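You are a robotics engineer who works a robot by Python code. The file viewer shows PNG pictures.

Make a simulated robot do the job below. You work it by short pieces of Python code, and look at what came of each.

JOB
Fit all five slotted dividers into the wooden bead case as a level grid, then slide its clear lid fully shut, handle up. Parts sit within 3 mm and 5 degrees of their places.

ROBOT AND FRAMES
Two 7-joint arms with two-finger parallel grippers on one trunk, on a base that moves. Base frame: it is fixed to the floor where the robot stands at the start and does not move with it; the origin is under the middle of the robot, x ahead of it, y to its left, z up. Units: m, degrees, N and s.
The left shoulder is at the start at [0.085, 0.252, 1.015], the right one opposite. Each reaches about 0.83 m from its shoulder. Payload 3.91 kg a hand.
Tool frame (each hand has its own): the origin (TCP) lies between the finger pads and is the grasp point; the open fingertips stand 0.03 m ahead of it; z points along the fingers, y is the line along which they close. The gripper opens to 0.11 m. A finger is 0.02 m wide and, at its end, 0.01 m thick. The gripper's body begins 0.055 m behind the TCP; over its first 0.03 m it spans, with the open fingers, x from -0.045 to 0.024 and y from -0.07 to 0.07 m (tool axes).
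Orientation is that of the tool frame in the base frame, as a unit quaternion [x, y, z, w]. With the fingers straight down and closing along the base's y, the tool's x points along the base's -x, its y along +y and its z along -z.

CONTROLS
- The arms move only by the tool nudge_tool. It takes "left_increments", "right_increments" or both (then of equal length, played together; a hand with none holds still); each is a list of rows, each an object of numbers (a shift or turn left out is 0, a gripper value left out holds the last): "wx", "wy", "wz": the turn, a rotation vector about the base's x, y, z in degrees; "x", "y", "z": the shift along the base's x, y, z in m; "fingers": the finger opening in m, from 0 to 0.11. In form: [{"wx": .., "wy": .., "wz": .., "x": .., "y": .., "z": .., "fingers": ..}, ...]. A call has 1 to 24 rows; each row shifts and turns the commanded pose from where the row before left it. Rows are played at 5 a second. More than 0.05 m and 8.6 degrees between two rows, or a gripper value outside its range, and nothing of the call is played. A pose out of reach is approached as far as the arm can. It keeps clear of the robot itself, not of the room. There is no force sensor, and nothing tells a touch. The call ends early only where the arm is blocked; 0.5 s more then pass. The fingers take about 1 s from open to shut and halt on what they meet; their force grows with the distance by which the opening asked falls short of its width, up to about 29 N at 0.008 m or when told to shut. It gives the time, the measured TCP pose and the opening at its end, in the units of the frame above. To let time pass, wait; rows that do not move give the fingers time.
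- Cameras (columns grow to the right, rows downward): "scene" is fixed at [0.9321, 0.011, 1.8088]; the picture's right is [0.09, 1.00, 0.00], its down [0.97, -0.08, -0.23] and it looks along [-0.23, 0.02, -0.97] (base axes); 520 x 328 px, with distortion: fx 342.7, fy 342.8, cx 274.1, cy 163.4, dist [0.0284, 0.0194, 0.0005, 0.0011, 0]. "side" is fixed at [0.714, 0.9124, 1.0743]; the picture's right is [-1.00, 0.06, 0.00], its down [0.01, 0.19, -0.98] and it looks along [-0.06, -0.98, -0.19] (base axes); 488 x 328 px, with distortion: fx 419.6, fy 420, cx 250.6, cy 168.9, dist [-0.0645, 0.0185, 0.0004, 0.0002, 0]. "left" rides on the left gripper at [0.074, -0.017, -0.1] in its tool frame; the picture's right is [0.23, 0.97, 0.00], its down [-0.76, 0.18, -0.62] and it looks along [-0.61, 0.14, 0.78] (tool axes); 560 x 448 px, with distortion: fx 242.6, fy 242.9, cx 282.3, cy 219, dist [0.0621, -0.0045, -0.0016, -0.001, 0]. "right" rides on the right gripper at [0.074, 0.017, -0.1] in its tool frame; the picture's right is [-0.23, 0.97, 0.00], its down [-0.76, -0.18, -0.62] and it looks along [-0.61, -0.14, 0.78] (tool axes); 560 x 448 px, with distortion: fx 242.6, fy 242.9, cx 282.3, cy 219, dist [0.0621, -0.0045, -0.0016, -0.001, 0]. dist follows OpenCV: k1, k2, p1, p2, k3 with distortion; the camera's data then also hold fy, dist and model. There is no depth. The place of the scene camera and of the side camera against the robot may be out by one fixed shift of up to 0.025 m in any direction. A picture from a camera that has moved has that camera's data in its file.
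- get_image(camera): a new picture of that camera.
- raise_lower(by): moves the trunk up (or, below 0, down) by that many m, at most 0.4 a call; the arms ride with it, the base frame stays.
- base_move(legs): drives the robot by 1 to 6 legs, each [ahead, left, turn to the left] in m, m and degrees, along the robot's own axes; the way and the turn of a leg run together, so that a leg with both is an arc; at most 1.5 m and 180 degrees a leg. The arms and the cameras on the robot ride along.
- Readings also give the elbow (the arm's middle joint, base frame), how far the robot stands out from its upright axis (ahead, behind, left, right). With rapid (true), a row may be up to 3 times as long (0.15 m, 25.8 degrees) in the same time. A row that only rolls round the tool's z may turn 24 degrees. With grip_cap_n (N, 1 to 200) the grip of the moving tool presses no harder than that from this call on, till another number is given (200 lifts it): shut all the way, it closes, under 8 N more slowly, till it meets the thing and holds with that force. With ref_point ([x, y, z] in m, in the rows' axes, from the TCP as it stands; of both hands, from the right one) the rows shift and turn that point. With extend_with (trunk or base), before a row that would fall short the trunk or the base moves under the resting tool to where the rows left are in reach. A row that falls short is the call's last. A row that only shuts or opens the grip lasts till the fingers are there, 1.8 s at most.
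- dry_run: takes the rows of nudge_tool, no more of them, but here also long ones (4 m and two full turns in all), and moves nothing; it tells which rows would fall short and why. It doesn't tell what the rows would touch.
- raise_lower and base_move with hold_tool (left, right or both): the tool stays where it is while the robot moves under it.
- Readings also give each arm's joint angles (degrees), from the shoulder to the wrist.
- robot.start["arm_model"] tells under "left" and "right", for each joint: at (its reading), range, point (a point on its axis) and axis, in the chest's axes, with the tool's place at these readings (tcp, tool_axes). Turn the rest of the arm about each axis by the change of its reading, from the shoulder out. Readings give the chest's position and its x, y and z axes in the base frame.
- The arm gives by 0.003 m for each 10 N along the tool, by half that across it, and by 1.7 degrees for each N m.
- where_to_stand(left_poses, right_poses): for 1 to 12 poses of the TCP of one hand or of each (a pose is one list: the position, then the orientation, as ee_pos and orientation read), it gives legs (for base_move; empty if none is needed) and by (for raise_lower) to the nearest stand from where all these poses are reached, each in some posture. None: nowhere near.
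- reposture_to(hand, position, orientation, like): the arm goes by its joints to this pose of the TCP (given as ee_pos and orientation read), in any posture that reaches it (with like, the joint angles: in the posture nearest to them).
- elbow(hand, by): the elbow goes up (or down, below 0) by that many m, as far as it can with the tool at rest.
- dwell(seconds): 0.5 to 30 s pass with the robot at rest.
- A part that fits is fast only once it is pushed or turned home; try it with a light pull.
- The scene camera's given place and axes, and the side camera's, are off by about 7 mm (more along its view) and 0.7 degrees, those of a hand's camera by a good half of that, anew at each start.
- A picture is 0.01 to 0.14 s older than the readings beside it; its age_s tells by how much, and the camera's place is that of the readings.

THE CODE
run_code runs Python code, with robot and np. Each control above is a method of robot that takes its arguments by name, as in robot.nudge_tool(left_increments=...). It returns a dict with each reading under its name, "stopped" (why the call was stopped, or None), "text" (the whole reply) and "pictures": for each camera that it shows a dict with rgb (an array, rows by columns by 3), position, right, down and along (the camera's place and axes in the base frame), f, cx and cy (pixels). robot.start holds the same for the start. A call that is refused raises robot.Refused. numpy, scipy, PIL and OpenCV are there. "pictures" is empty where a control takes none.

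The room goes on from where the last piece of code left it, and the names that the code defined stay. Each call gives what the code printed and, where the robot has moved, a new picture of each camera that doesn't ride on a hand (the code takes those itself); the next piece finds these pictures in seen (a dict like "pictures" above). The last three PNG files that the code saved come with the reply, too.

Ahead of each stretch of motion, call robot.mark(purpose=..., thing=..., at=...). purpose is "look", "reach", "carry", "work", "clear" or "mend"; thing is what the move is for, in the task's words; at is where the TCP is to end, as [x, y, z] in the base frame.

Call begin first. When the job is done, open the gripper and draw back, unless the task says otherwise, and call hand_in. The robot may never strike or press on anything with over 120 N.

Request:
begin()

```text
The code runs in /workdir/runs/start0.
clock: 0.0
left_ee_pos: [0.5098, 0.2702, 1.1007]
left_orientation: [0.0, 1.0, 0.0, 0.0]
left_grip_width: 0.1103
left_joint angles: [155.4, 43.2, -86.3, 86.4, -67.7, 115.2, -131.0]
left_elbow: [0.3067, 0.4557, 1.152]
right_ee_pos: [0.4082, -0.1403, 0.9979]
right_orientation: [0.001, 1.0, 0.001, 0.0]
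right_grip_width: 0.1102
right_joint angles: [128.7, 33.6, -61.5, 117.6, -71.7, 115.2, -91.1]
right_elbow: [0.3774, -0.4159, 1.0495]
trunk travel left (down, up): [-0.275, 0.239]
robot x, y, heading: [-0.0028, -0.0001, 0.1]
stands out: [0.563, 0.319, 0.528, 0.489]
chest position: [0.0689, -0.0006, 1.0265]
chest axes: [[0.82, 0.0, -0.5723], [0.0, 1.0, 0.0], [0.5723, 0.0, 0.82]]
at 0 s; pictures: scene, side
```

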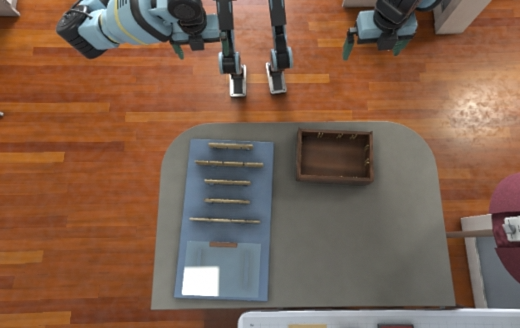

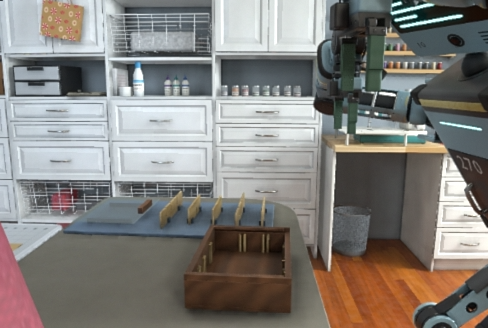

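```python
import numpy as np, cv2, os
from PIL import Image
print(robot.start.keys())
for k,v in robot.start.items():
    if k not in ('pictures',): print(k, v)
P=robot.start['pictures']
for k,v in P.items():
    print(k,{a:b for a,b in v.items() if a!='rgb'})
def save(name, rgb, box=None, s=1):
    im=Image.fromarray(np.asarray(rgb).astype(np.uint8))
    if box: im=im.crop(box)
    if s!=1: im=im.resize((int(im.width*s),int(im.height*s)),Image.BICUBIC)
    im.save(name)
save('a.png',P['scene']['rgb'],(150,110,400,315),5)
save('b.png',P['side']['rgb'],(50,170,320,325),5)
L=robot.get_image(camera='left'); R=robot.get_image(camera='right')
print(L.keys())
print({a:b for a,b in L['pictures']['left'].items() if a!='rgb'})
save('c.png',np.hstack([L['pictures']['left']['rgb'],R['pictures']['right']['rgb']]),None,1.5)
print(os.getcwd())
```

```text
dict_keys(['stopped', 'text', 'clock', 'left_ee_pos', 'left_orientation', 'left_grip_width', 'left_joint angles', 'left_elbow', 'right_ee_pos', 'right_orientation', 'right_grip_width', 'right_joint angles', 'right_elbow', 'trunk travel left (down, up)', 'robot x, y, heading', 'stands out', 'chest position', 'chest axes', 'pictures', 'arm_model'])
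stopped None
text clock: 0.0
left_ee_pos: [0.5098, 0.2702, 1.1007]
left_orientation: [0.0, 1.0, 0.0, 0.0]
left_grip_width: 0.1103
left_joint angles: [155.4, 43.2, -86.3, 86.4, -67.7, 115.2, -131.0]
left_elbow: [0.3067, 0.4557, 1.152]
right_ee_pos: [0.4082, -0.1403, 0.9979]
right_orientation: [0.001, 1.0, 0.001, 0.0]
right_grip_width: 0.1102
right_joint angles: [128.7, 33.6, -61.5, 117.6, -71.7, 115.2, -91.1]
right_elbow: [0.3774, -0.4159, 1.0495]
trunk travel left (down, up): [-0.275, 0.239]
robot x, y, heading: [-0.0028, -0.0001, 0.1]
stands out: [0.563, 0.319, 0.528, 0.489]
chest position: [0.0689, -0.0006, 1.0265]
chest axes: [[0.82, 0.0, -0.5723], [0.0, 1.0, 0.0], [0.5723, 0.0, 0.82]]
clock 0.0
left_ee_pos [0.5098, 0.2702, 1.1007]
left_orientation [0.0, 1.0, 0.0, 0.0]
left_grip_width 0.1103
left_joint angles [155.4, 43.2, -86.3, 86.4, -67.7, 115.2, -131.0]
left_elbow [0.3067, 0.4557, 1.152]
right_ee_pos [0.4082, -0.1403, 0.9979]
right_orientation [0.001, 1.0, 0.001, 0.0]
right_grip_width 0.1102
right_joint angles [128.7, 33.6, -61.5, 117.6, -71.7, 115.2, -91.1]
right_elbow [0.3774, -0.4159, 1.0495]
trunk travel left (down, up) [-0.275, 0.239]
robot x, y, heading [-0.0028, -0.0001, 0.1]
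stands out [0.563, 0.319, 0.528, 0.489]
chest position [0.0689, -0.0006, 1.0265]
chest axes [[0.82, 0.0, -0.5723], [0.0, 1.0, 0.0], [0.5723, 0.0, 0.82]]
arm_model {'left': {'at': [155.41, 43.23, -86.28, 86.38, -67.68, 115.16, -131.02], 'range': [[-66.0, 170.0], [-23.0, 147.0], [-147.0, 147.0], [2.0, 144.0], [-164.0, 164.0], [-115.0, 115.0], [-172.0, 172.0]], 'point': [[0.02, 0.182, 0.0], [0.02, 0.252, 0.0], [0.0503, 0.3204, 0.0661], [0.1277, 0.4581, 0.24], [0.1603, 0.4129, 0.3263], [0.2113, 0.2704, 0.4702], [0.2428, 0.2704, 0.4251]], 'axis': [[0.0, -1.0, 0.0], [-0.9093, 0.0, 0.4161], [-0.3032, -0.6849, -0.6626], [0.9259, -0.0472, -0.3748], [-0.2441, 0.6823, -0.6891], [0.6184, 0.6569, 0.4314], [-0.5723, 0.0002, 0.82]], 'slides': [False, False, False, False, False, False, False], 'tcp': [0.32, 0.2704, 0.3144], 'tool_axes': [[-0.82, -0.0008, -0.5723], [-0.0005, 1.0, -0.0007], [0.5723, -0.0002, -0.82]]}, 'right': {'at': [128.68, 33.63, -61.47, 117.64, -71.71, 115.16, -91.07], 'range': [[-66.0, 170.0], [-23.0, 147.0], [-147.0, 147.0], [2.0, 144.0], [-164.0, 164.0], [-115.0, 115.0], [-172.0, 172.0]], 'point': [[0.02, -0.182, 0.0], [0.02, -0.252, 0.0], [0.0849, -0.3073, 0.052], [0.2388, -0.4144, 0.1935], [0.2346, -0.3299, 0.252], [0.1867, -0.1409, 0.3268], [0.2181, -0.1409, 0.2817]], 'axis': [[0.0, -1.0, 0.0], [0.6249, 0.0, -0.7807], [0.65, -0.5538, 0.5204], [-0.7556, -0.3977, 0.5205], [-0.2296, 0.905, 0.3583], [-0.8197, 0.0187, -0.5725], [0.5726, 0.0, -0.8198]], 'slides': [False, False, False, False, False, False, False], 'tcp': [0.2954, -0.1409, 0.171], 'tool_axes': [[-0.8198, 0.0, -0.5726], [0.0, 1.0, 0.0], [0.5726, 0.0, -0.8198]]}}
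scene {'position': array([0.9321, 0.011 , 1.8088]), 'right': array([0.0856, 0.9963, 0.    ]), 'down': array([ 0.9695, -0.0833, -0.2306]), 'along': array([-0.2297,  0.0197, -0.9731]), 'f': 342.7, 'cx': 274.1, 'cy': 163.4, 'fy': 342.8, 'dist': array([0.0284, 0.0194, 0.0005, 0.0011, 0.    ]), 'model': 'radial', 'age_s': 0.035}
right {'position': array([ 0.3352, -0.1233,  1.098 ]), 'right': array([2.277e-01, 9.737e-01, 3.000e-04]), 'down': array([ 0.7617, -0.1782,  0.623 ]), 'along': array([ 0.6067, -0.1416, -0.7822]), 'f': 242.6, 'cx': 282.3, 'cy': 219.0, 'fy': 242.9, 'dist': array([ 0.0621, -0.0045, -0.0016, -0.001 ,  0.    ]), 'model': 'radial', 'age_s': 0.049}
left {'position': array([0.4375, 0.2517, 1.2034]), 'right': array([-2.268e-01,  9.740e-01, -8.000e-04]), 'down': array([0.7618, 0.178 , 0.6229]), 'along': array([ 0.6068,  0.1406, -0.7824]), 'f': 242.6, 'cx': 282.3, 'cy': 219.0, 'fy': 242.9, 'dist': array([ 0.0621, -0.0045, -0.0016, -0.001 ,  0.    ]), 'model': 'radial', 'age_s': 0.035}
side {'position': array([0.714 , 0.9124, 1.0743]), 'right': array([-0.9982,  0.06  ,  0.    ]), 'down': array([ 0.0112,  0.1869, -0.9823]), 'along': array([-0.059 , -0.9806, -0.1872]), 'f': 419.6, 'cx': 250.6, 'cy': 168.9, 'fy': 420.0, 'dist': array([-0.0645,  0.0185,  0.0004,  0.0002,  0.    ]), 'model': 'radial', 'age_s': 0.051}
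dict_keys(['stopped', 'text', 'taken', 'pictures'])
{'position': array([0.4375, 0.2517, 1.2034]), 'right': array([-2.268e-01,  9.740e-01, -8.000e-04]), 'down': array([0.7618, 0.178 , 0.6229]), 'along': array([ 0.6068,  0.1406, -0.7824]), 'f': 242.6, 'cx': 282.3, 'cy': 219.0, 'fy': 242.9, 'dist': array([ 0.0621, -0.0045, -0.0016, -0.001 ,  0.    ]), 'model': 'radial', 'age_s': 0.035}
/workdir/runs/start0
at 0 s; pictures: a.png, b.png, c.png
```

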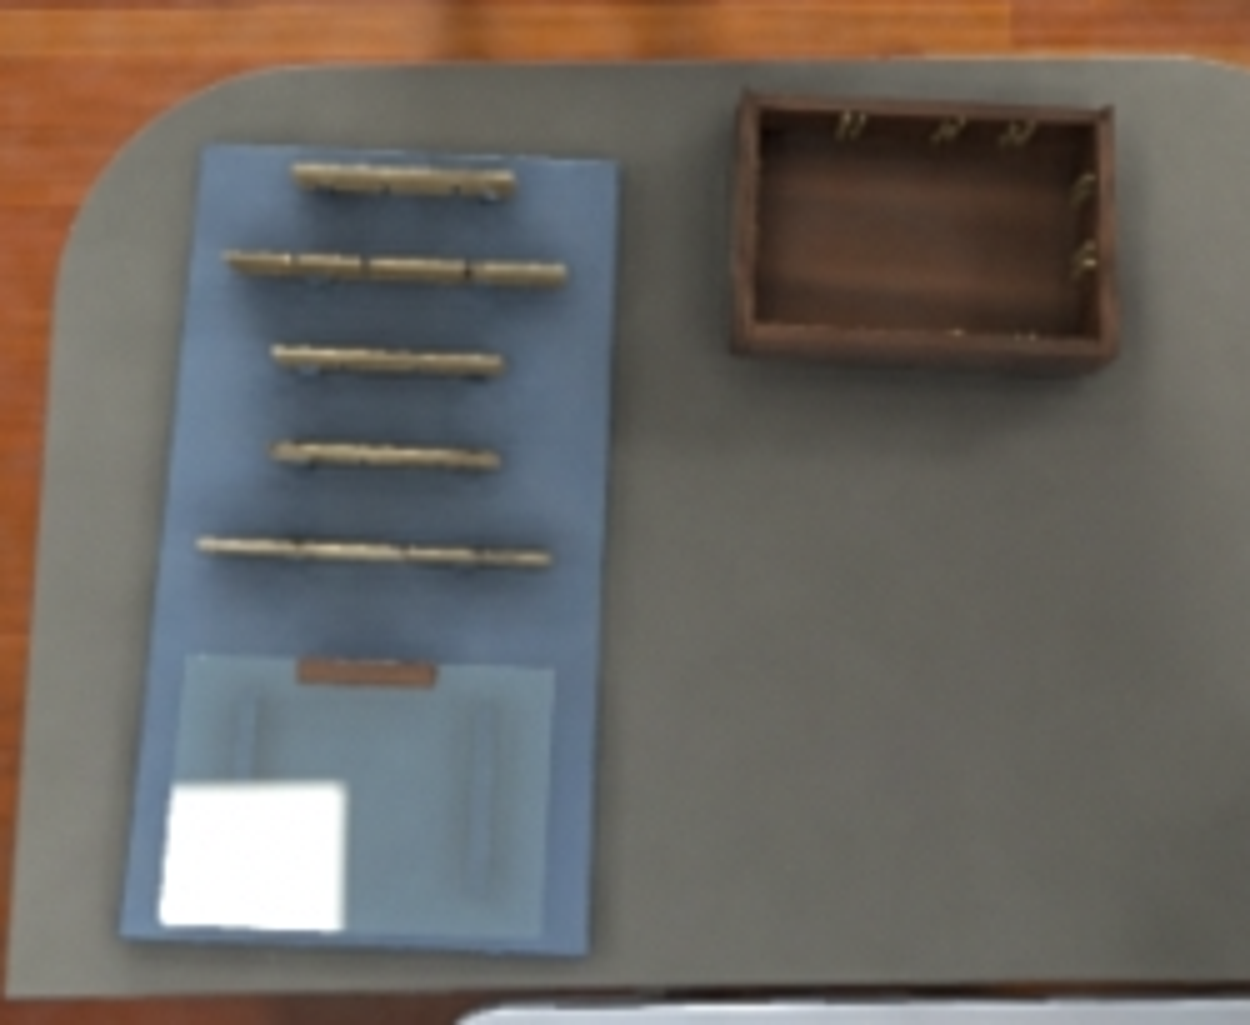

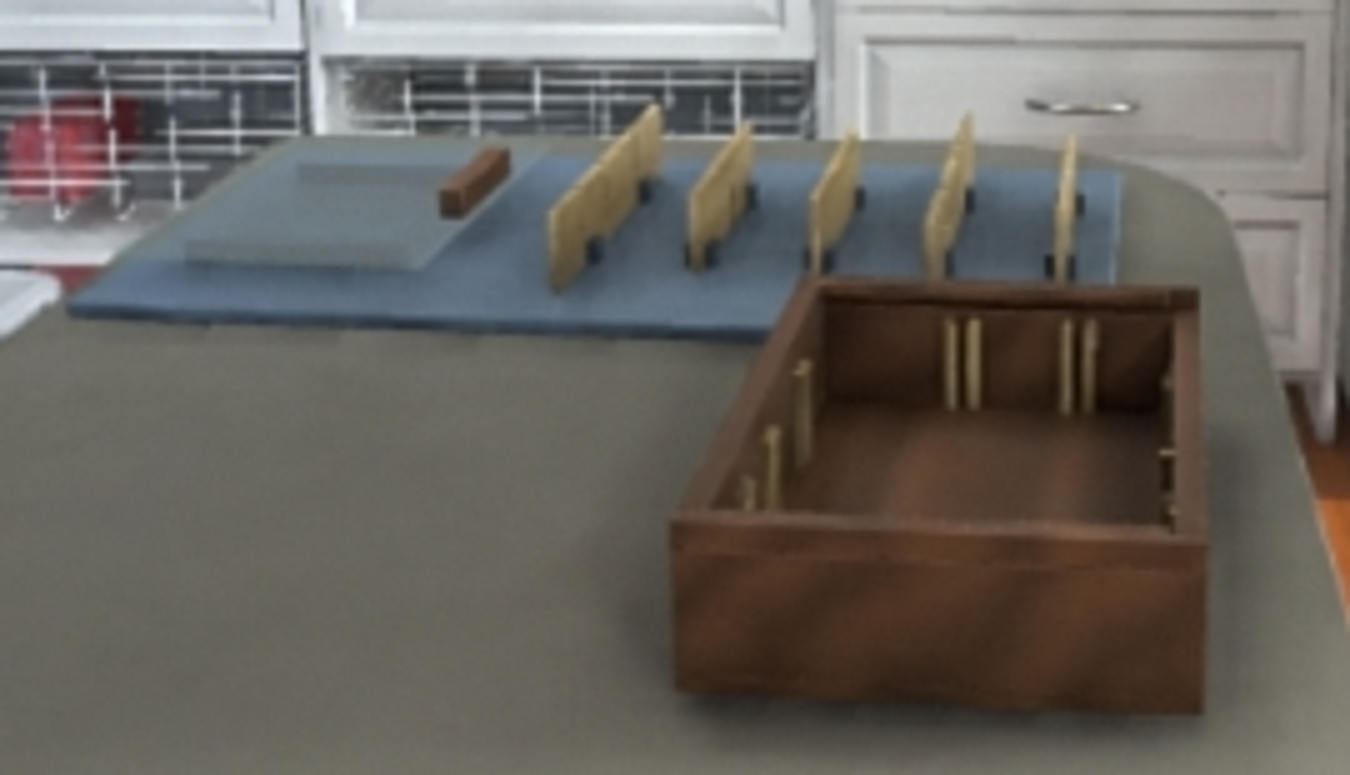

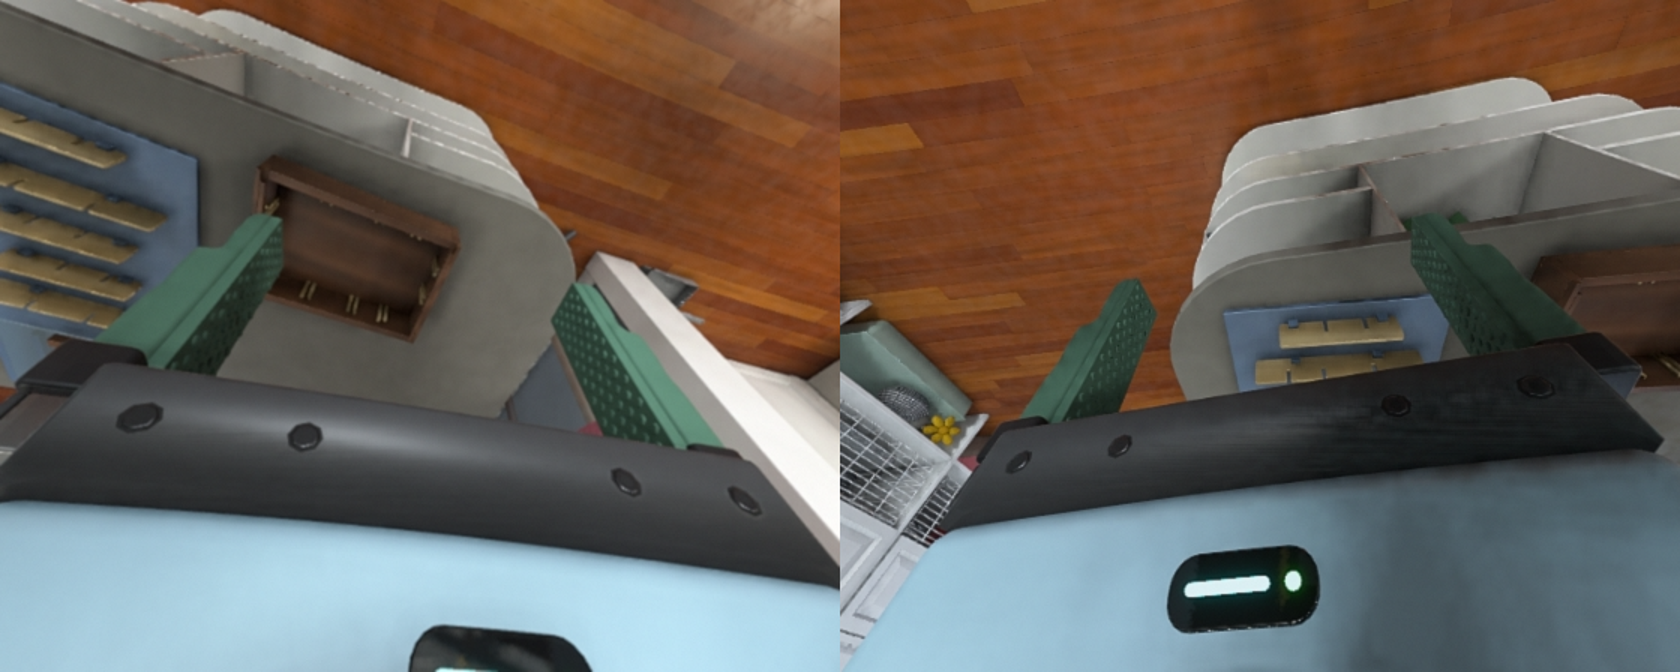

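```python
def grab(cam,n=6):
    ims=[];p=None
    for i in range(n):
        p=robot.get_image(camera=cam)['pictures'][cam]
        ims.append(p['rgb'].astype(np.float32))
    p=dict(p); p['rgb']=np.mean(ims,0)
    p['std']=float(np.std(ims,0).mean())
    return p
def KD(p):
    return np.array([[p['f'],0,p['cx']],[0,p['fy'],p['cy']],[0,0,1.]]),np.array(p['dist'],float)
def Rc(p):
    M=np.array([p['right'],p['down'],p['along']],float)
    u,s,vt=np.linalg.svd(M); return u@vt
def proj(p,X):
    X=np.atleast_2d(np.array(X,float)); K,D=KD(p)
    Xc=(X-p['position'])@Rc(p).T
    uv,_=cv2.projectPoints(Xc.reshape(-1,1,3),np.zeros(3),np.zeros(3),K,D)
    return uv.reshape(-1,2)
def ray(p,uv):
    K,D=KD(p)
    n=cv2.undistortPointsIter(np.array(uv,float).reshape(-1,1,2),K,D,None,None,(3,50,1e-9)).reshape(-1,2)
    d=np.c_[n,np.ones(len(n))]@Rc(p)
    return d/np.linalg.norm(d,axis=1,keepdims=True)
def onz(p,uv,z):
    d=ray(p,uv); t=(z-p['position'][2])/d[:,2]
    return p['position']+d*t[:,None]
def tri(obs):
    A=np.zeros((3,3));b=np.zeros(3)
    for p,uv in obs:
        d=ray(p,uv)[0]; M=np.eye(3)-np.outer(d,d); A+=M; b+=M@p['position']
    X=np.linalg.solve(A,b)
    return X,[np.round(proj(p,X)[0]-uv,1) for p,uv in obs]
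from PIL import ImageDraw
def zoom(name,p,box,s,pts=None,grid=10,gamma=1.0,lines=None):
    rgb=np.clip(255*(np.clip(p['rgb'],0,255)/255.)**gamma,0,255)
    im=Image.fromarray(rgb.astype(np.uint8)).crop(box)
    im=im.resize((im.width*s,im.height*s),Image.BICUBIC)
    d=ImageDraw.Draw(im)
    f=lambda u,v:((u-box[0]+.5)*s,(v-box[1]+.5)*s)
    if grid:
        for u in range((box[0]//grid+1)*grid,box[2],grid):
            x,_=f(u,0); d.line([(x,0),(x,6)],fill='yellow'); d.text((x+2,6),str(u),fill='yellow')
        for v in range((box[1]//grid+1)*grid,box[3],grid):
            _,y=f(0,v); d.line([(0,y),(6,y)],fill='yellow'); d.text((8,y-5),str(v),fill='yellow')
    if pts is not None:
        for u,v in pts:
            x,y=f(u,v); d.ellipse([x-2,y-2,x+2,y+2],outline='red')
    if lines is not None:
        for L in lines:
            d.line([f(u,v) for u,v in L],fill='cyan')
    if name: im.save(name)
    return im
S0=grab('scene',12);D0=grab('side',12);L0=grab('left',12);R0=grab('right',12)
print(S0['std'],D0['std'],L0['std'],R0['std'])
zoom('a.png',L0,(150,90,330,240),7,gamma=0.7)
zoom('b.png',L0,(0,40,150,250),6,gamma=0.8)
zoom('c.png',R0,(240,150,560,280),5,gamma=0.8)
```

```text
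0.7320353984832764 0.7866505980491638 5.604311466217041 4.395639419555664
at 0 s; pictures: a.png, b.png, c.png
```

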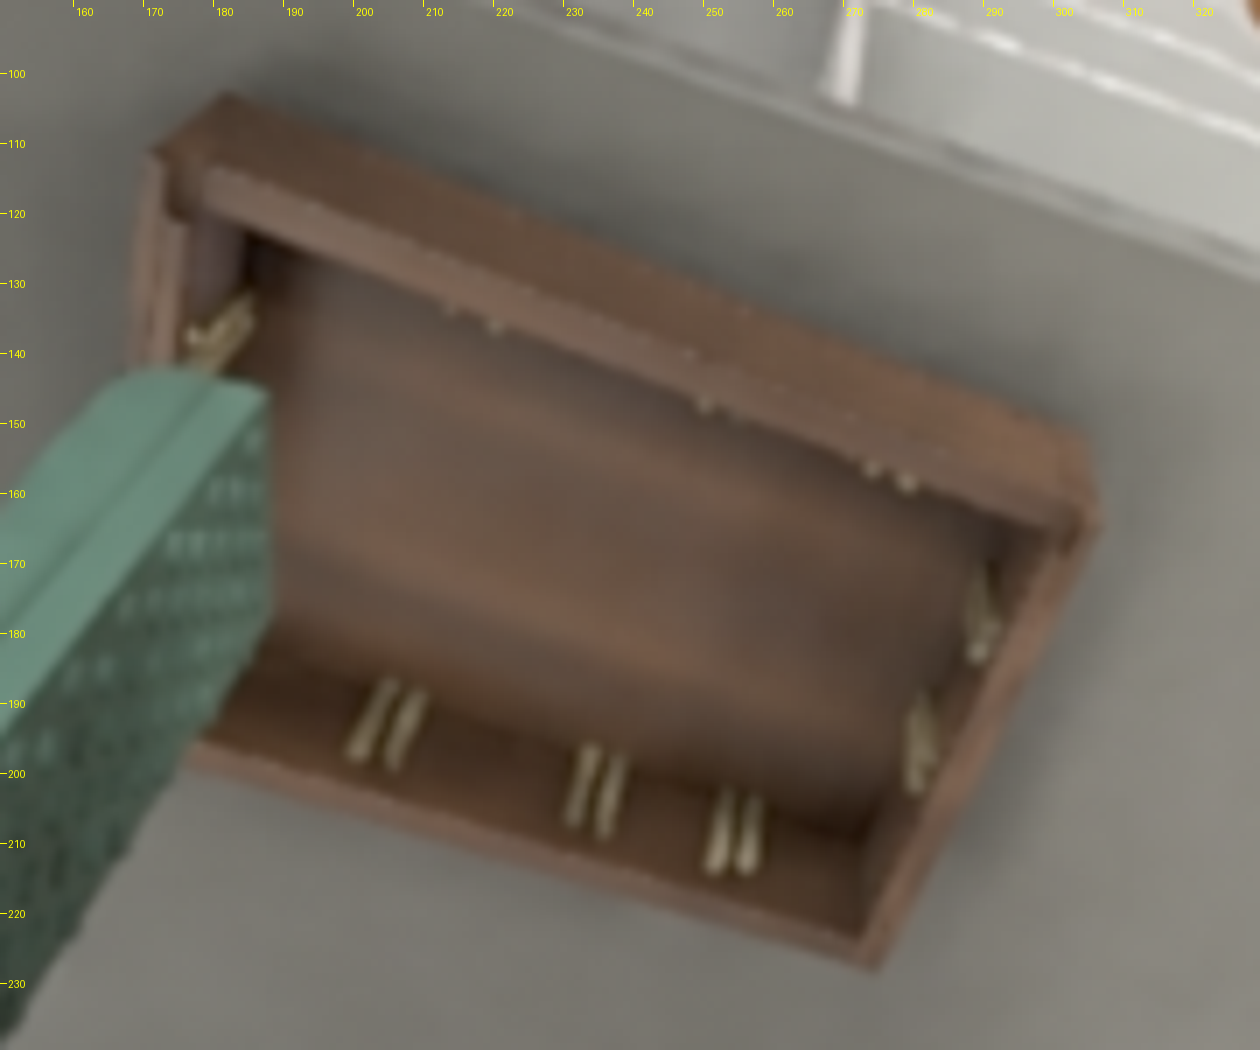

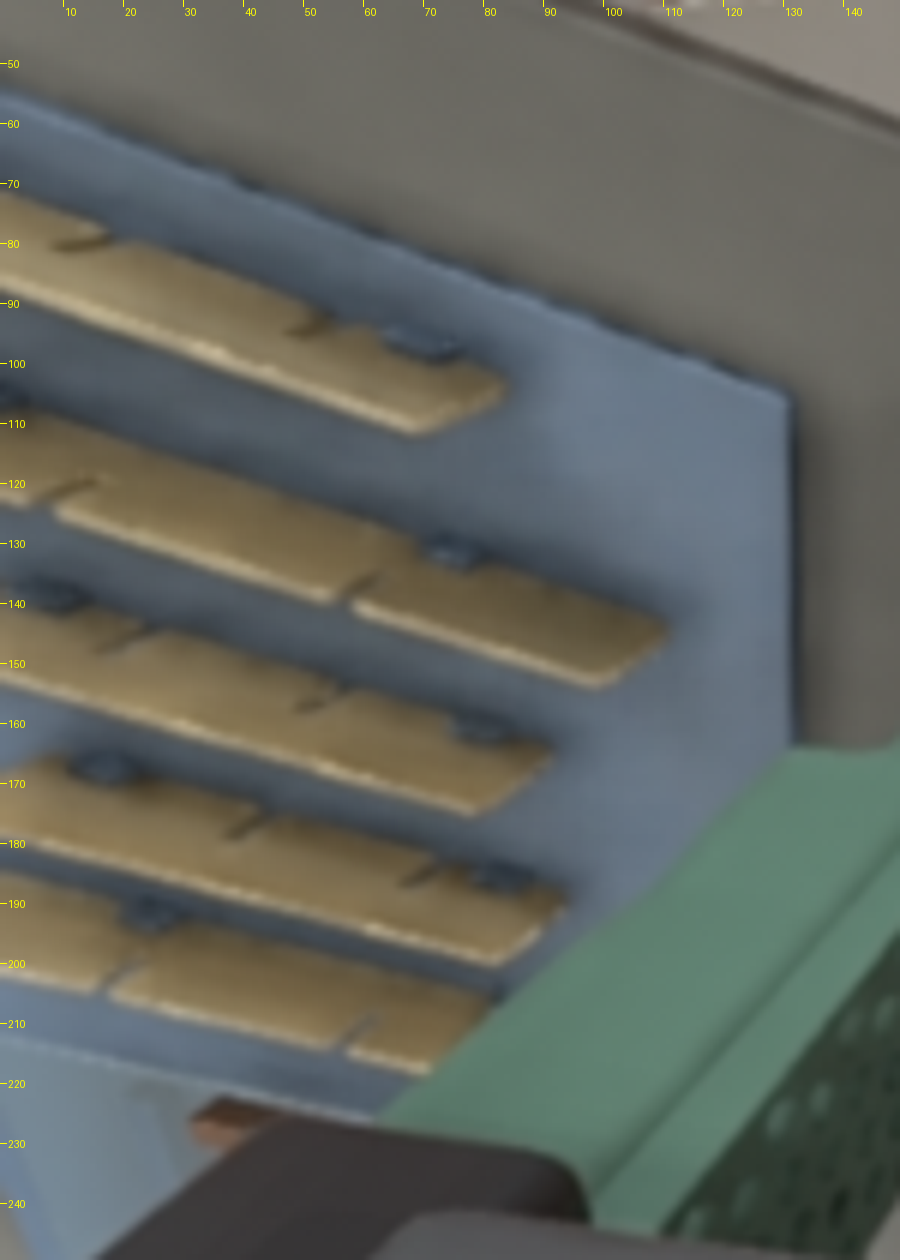

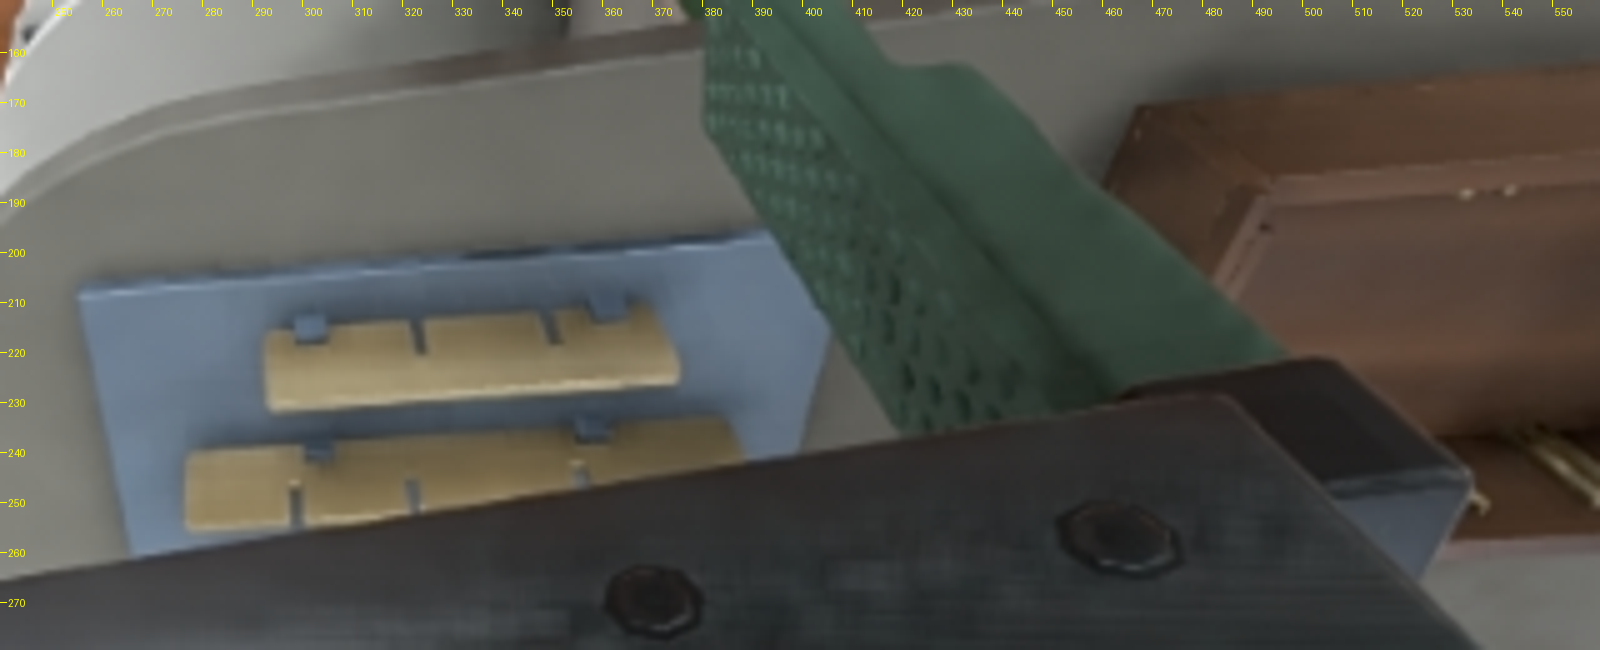

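```python
zoom('a.png',S0,(285,120,385,192),14,gamma=0.65,grid=5)
zoom('b.png',S0,(180,130,280,235),12,gamma=0.9,grid=5)
zoom('c.png',D0,(175,215,300,320),11,gamma=0.65,grid=5)
```

```text
at 0 s; pictures: a.png, b.png, c.png
```

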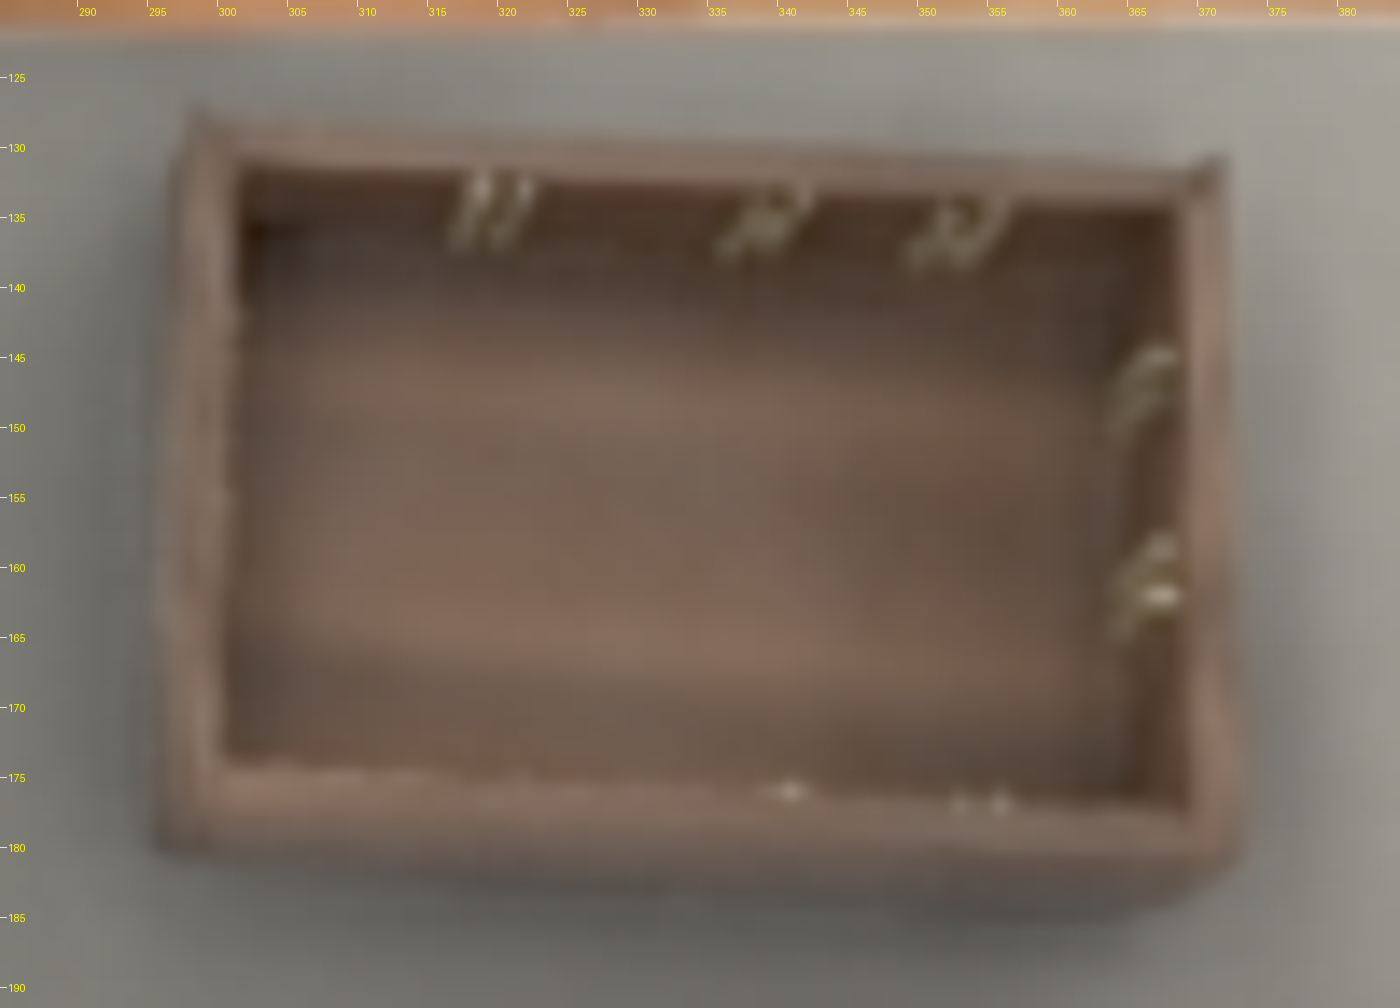

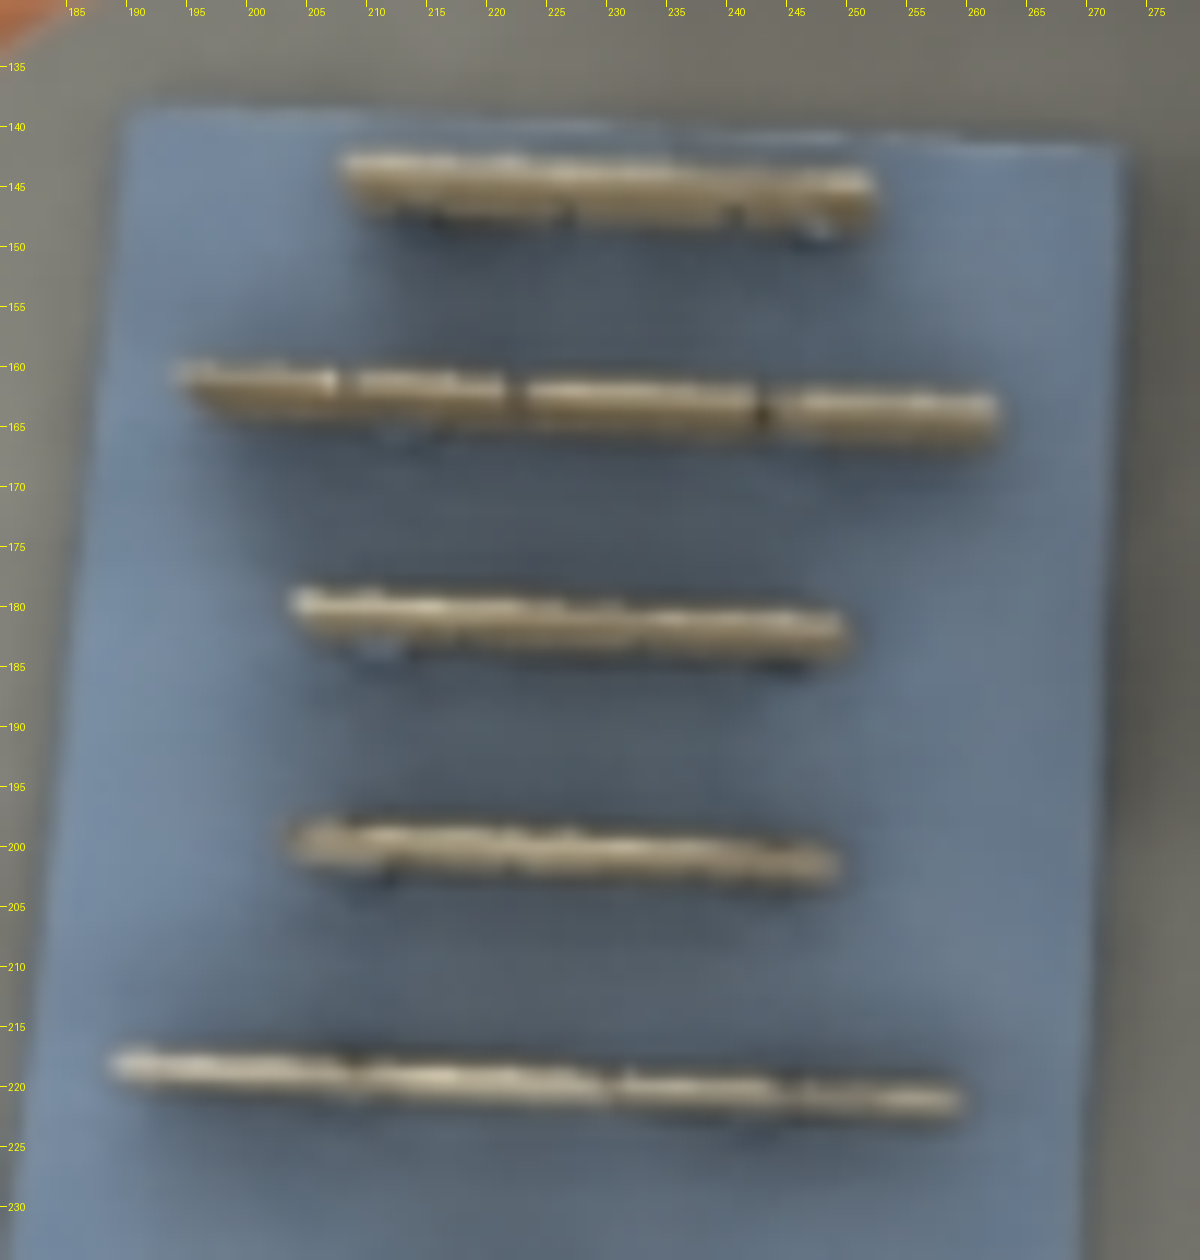

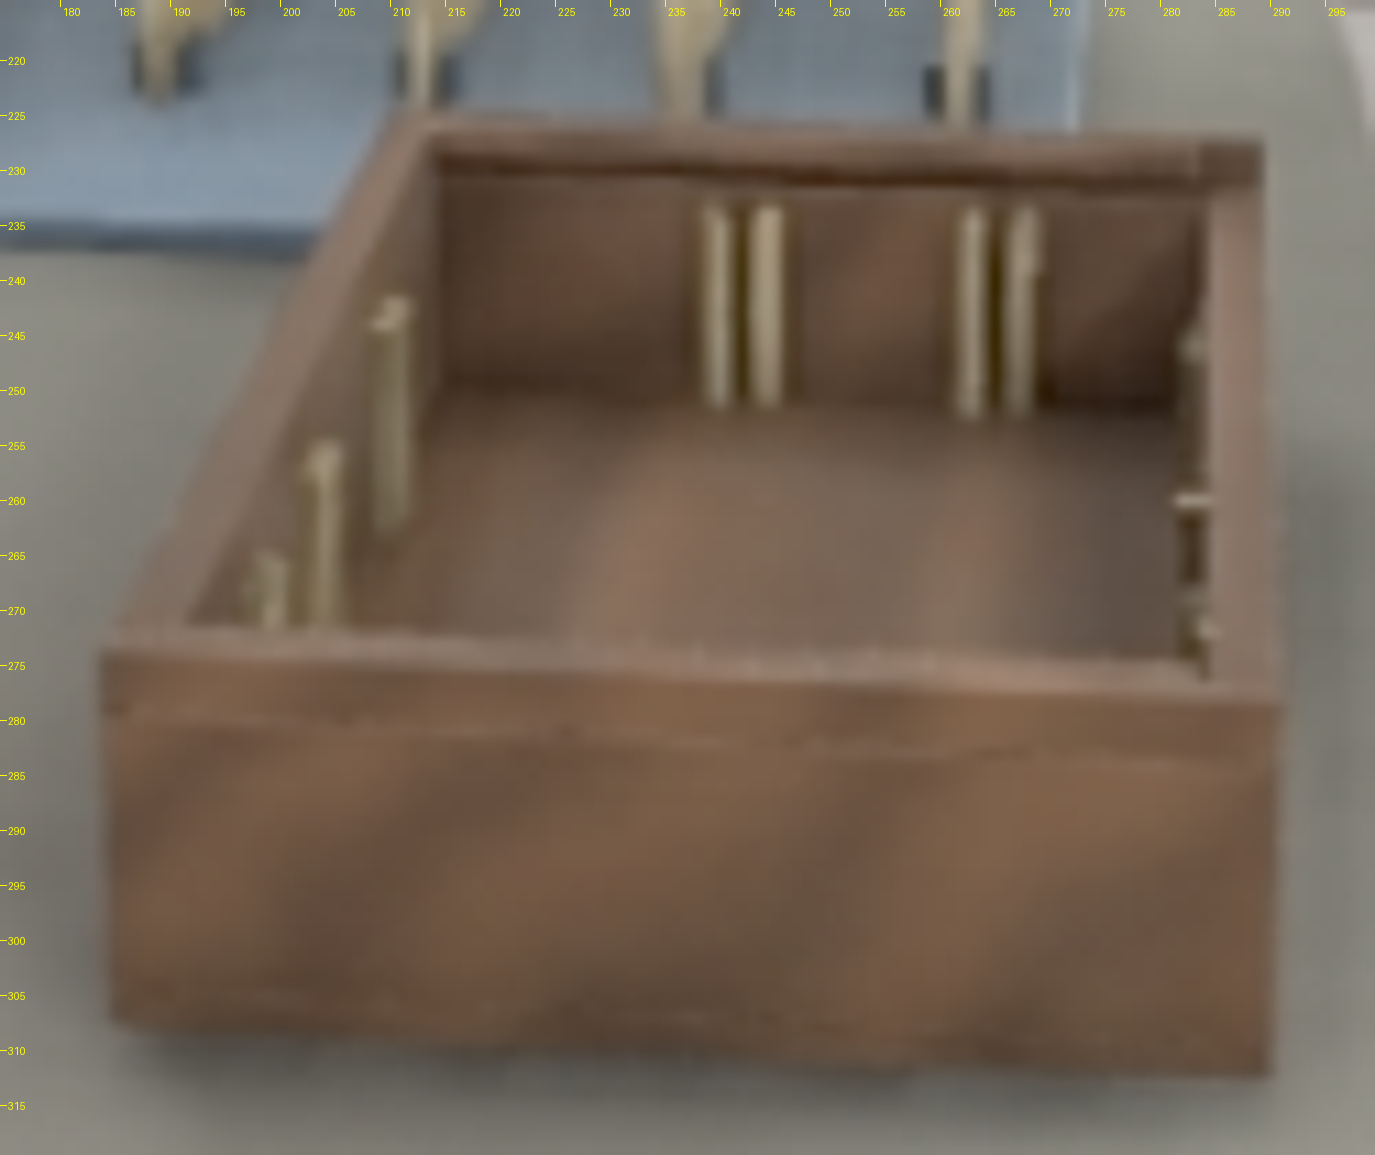

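```python
zoom('a.png',D0,(55,183,280,245),7,gamma=0.9,grid=10)
zoom('b.png',S0,(168,230,280,308),12,gamma=0.9,grid=5)
pts={
'A_top':[(S0,(297.8,127)),(D0,(289.5,227.3)),(L0,(171,110.7))],
'B_top':[(S0,(372.3,130.5)),(D0,(291,278.5)),(L0,(306.5,164.5))],
'C_top':[(S0,(373.3,180.5)),(D0,(183.5,273.5)),(L0,(274.8,228.3))],
'D_top':[(S0,(296,177.3)),(D0,(210.5,225))],
'A_bot':[(L0,(182,102.5)),(R0,(467,170.5))],
'B_bot':[(L0,(304.5,151.5)),(D0,(290.3,312.5))],
'matNp':[(S0,(273.3,141.7)),(L0,(131,105.7))],
'matNm':[(S0,(190,138.3)),(R0,(255.5,208)),(D0,(273.5,204.5))],
'd1p':[(S0,(252.3,144.7)),(L0,(69.5,111.5)),(R0,(375.5,225.7))],
'd1m':[(S0,(207.7,142.8)),(R0,(293.5,231.5))],
'd2p':[(S0,(262.6,163)),(L0,(99.5,153.7))],
'd2m':[(S0,(193.8,160.5)),(R0,(276.7,255.5))],
'd3p':[(S0,(249.8,181.5)),(L0,(78.5,175))],
'd4p':[(S0,(249.3,201)),(L0,(82,200))],
}
for k,o in pts.items():
    X,r=tri(o); print(k,X.round(4),r)
```

```text
A_top [0.5848 0.1117 0.8008] [array([-0.9,  0. ]), array([1.3, 0. ]), array([1.7, 2.3])]
B_top [0.6183 0.34   0.8004] [array([-0.5,  0.7]), array([ 1. , -0.7]), array([1.1, 0. ])]
C_top [0.7762 0.3174 0.803 ] [array([-0.8,  1.5]), array([ 2.3, -1.3]), array([1.7, 0.1])]
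D_top [0.7446 0.093  0.8031] [array([0.1, 0.6]), array([ 0.9, -0.2])]
A_bot [0.5796 0.1115 0.7509] [array([ 0.6, -1.3]), array([-0.5,  1.5])]
B_bot [0.6191 0.3386 0.7429] [array([-0.1,  0.1]), array([0.2, 0.1])]
matNp [0.6091 0.0329 0.7543] [array([-1. , -0.7]), array([2.4, 1.8])]
matNm [ 0.5762 -0.23    0.7497] [array([0.3, 0.1]), array([-0.7,  2.9]), array([1.4, 1.1])]
d1p [ 0.6242 -0.0342  0.7933] [array([-1.3, -0.9]), array([5.1, 0.7]), array([-0.2,  2. ])]
d1m [ 0.6076 -0.1677  0.7868] [array([ 0.2, -0. ]), array([-0.3,  0.1])]
d2p [ 0.6865 -0.0069  0.7988] [array([-1.3, -0.8]), array([3.1, 1.9])]
d2m [ 0.6604 -0.2116  0.7854] [array([0.6, 0. ]), array([-0.8,  0.3])]
d3p [ 0.7394 -0.0501  0.7989] [array([-1.5, -1. ]), array([3.7, 1.9])]
d4p [ 0.7969 -0.0569  0.7996] [array([-2. , -1.2]), array([4.2, 2. ])]
at 0 s; pictures: a.png, b.png
```

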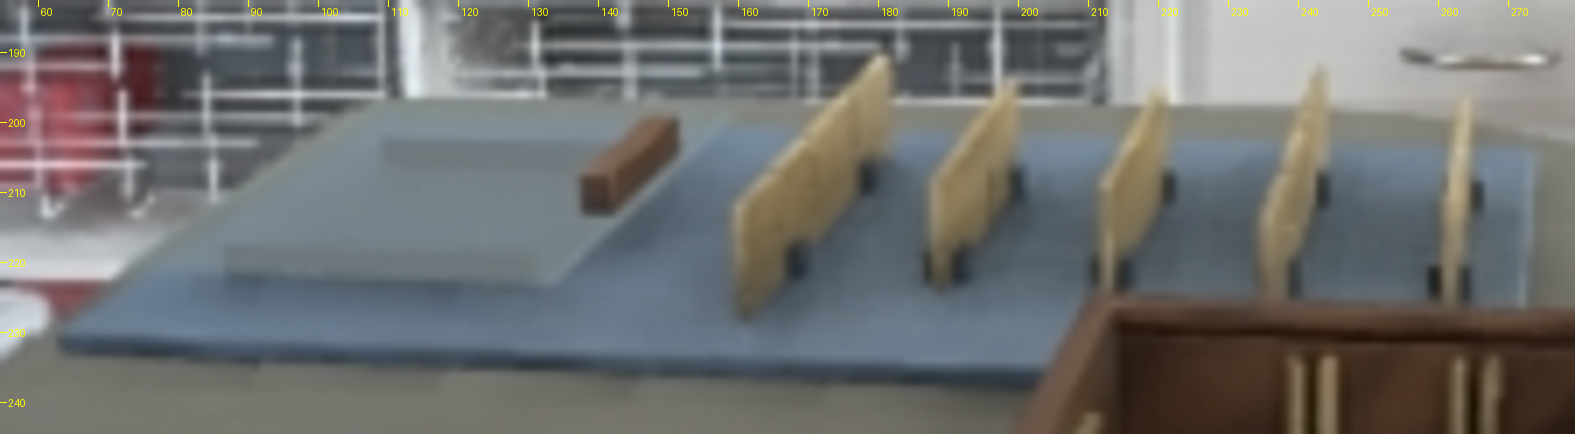

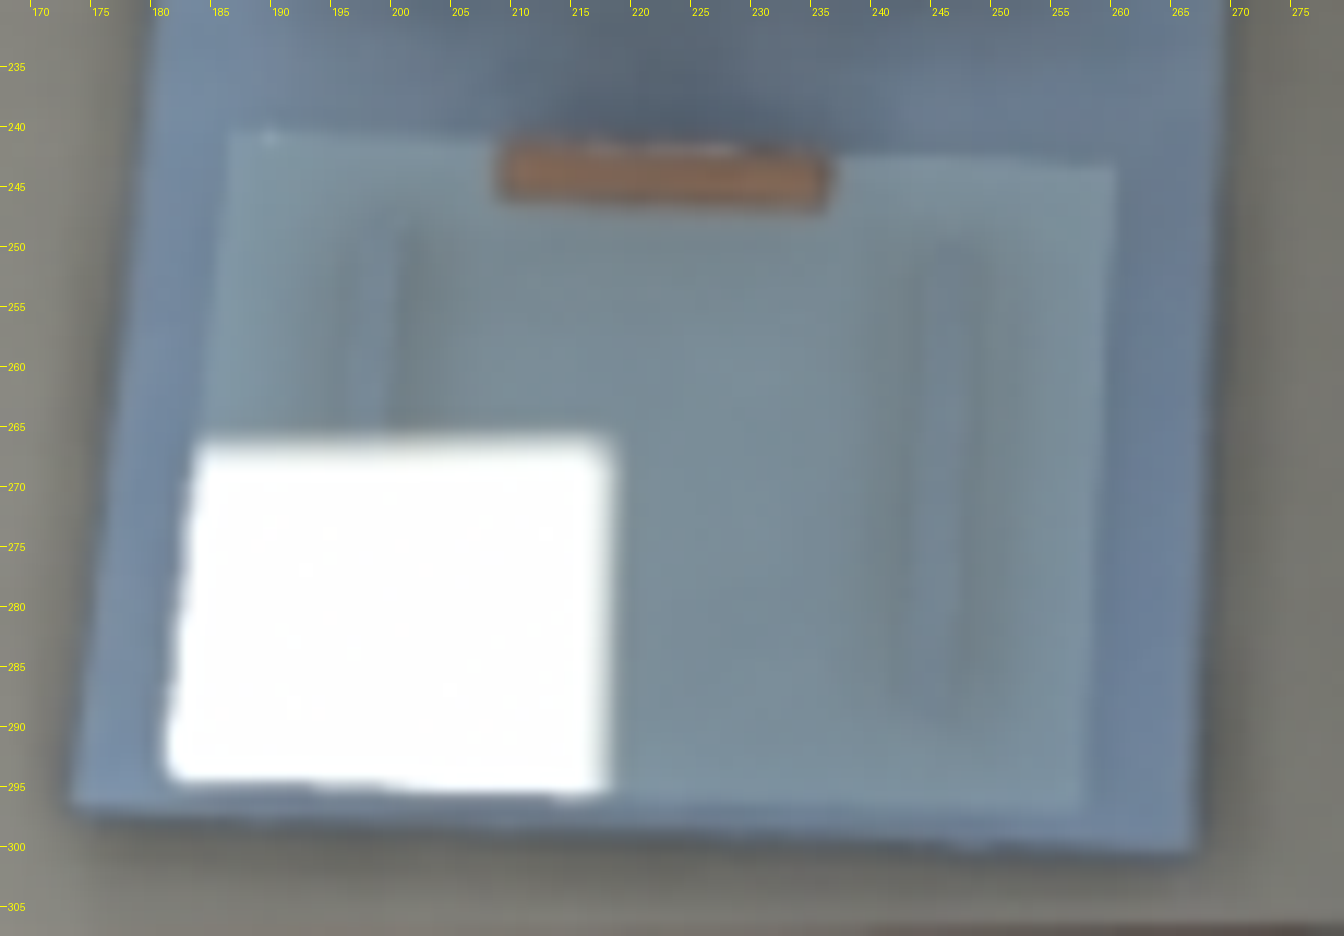

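```python
from scipy.spatial.transform import Rotation as Rot
zoom('a.png',D0,(0,0,488,328),3,grid=20)
zoom('b.png',S0,(0,0,520,328),3,grid=20)
def qdown(yaw):  # yaw=0: start orientation (tool x -> -x)
    return (Rot.from_euler('z',yaw,degrees=True)*Rot.from_quat([0,1,0,0])).as_quat()
def pose(x,y,z,yaw): return [x,y,z]+list(map(float,qdown(yaw)))
print(onz(S0,[(222.5,244),(186.5,240.3),(260.3,243.3),(257.5,297),(181,294.5)],0.775))
print(onz(S0,[(200,124),(300,122),(390,121),(160,170),(437,170)],0.745))
for hand in ('right','left'):
  for sgn in (1,-1):
    ps=[pose(0.673,-0.108,0.80,sgn*90-7),pose(0.845,-0.13,0.80,sgn*90-7),pose(0.915,-0.138,0.8,sgn*90-7),pose(0.68,0.215,0.8,sgn*90-8),pose(0.68,0.215,0.8,-sgn*90-8),pose(0.68,0.28,0.8,-8),pose(0.44,0.25,0.83,sgn*90-8)]
    for sub in (ps,ps[:2]+ps[3:6]):
        r=robot.where_to_stand(**{hand+'_poses':sub})
        print(hand,sgn,len(sub),r['text'])
```

```text
[[ 0.91681841 -0.13955771  0.775     ]
 [ 0.89698318 -0.24417014  0.775     ]
 [ 0.92441918 -0.02904396  0.775     ]
 [ 1.07027198 -0.04812031  0.775     ]
 [ 1.04448573 -0.26286961  0.775     ]]
[[ 0.52803653 -0.19798649  0.745     ]
 [ 0.54913705  0.12917497  0.745     ]
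 [ 0.57135645  0.42232423  0.745     ]
 [ 0.67134625 -0.32946634  0.745     ]
 [ 0.74601051  0.54166034  0.745     ]]
right 1 7 legs: [[0.225, 0.0, 0.0], [0.0, 0.0, 30.0]]
by: 0.0
right 1 5 legs: [[0.225, 0.15, 0.0]]
by: -0.1
right -1 7 legs: [[0.225, 0.0, 0.0], [0.0, 0.0, 30.0]]
by: 0.0
right -1 5 legs: [[0.225, 0.15, 0.0]]
by: -0.1
left 1 7 legs: [[0.225, -0.225, 0.0], [0.0, 0.0, -30.0]]
by: 0.0
left 1 5 legs: [[0.225, -0.15, 0.0], [0.0, 0.0, -15.0]]
by: 0.0
left -1 7 legs: [[0.225, -0.225, 0.0], [0.0, 0.0, -30.0]]
by: 0.0
left -1 5 legs: [[0.225, -0.15, 0.0], [0.0, 0.0, -15.0]]
by: 0.0
at 0 s; pictures: scene, side, a.png, b.png
```

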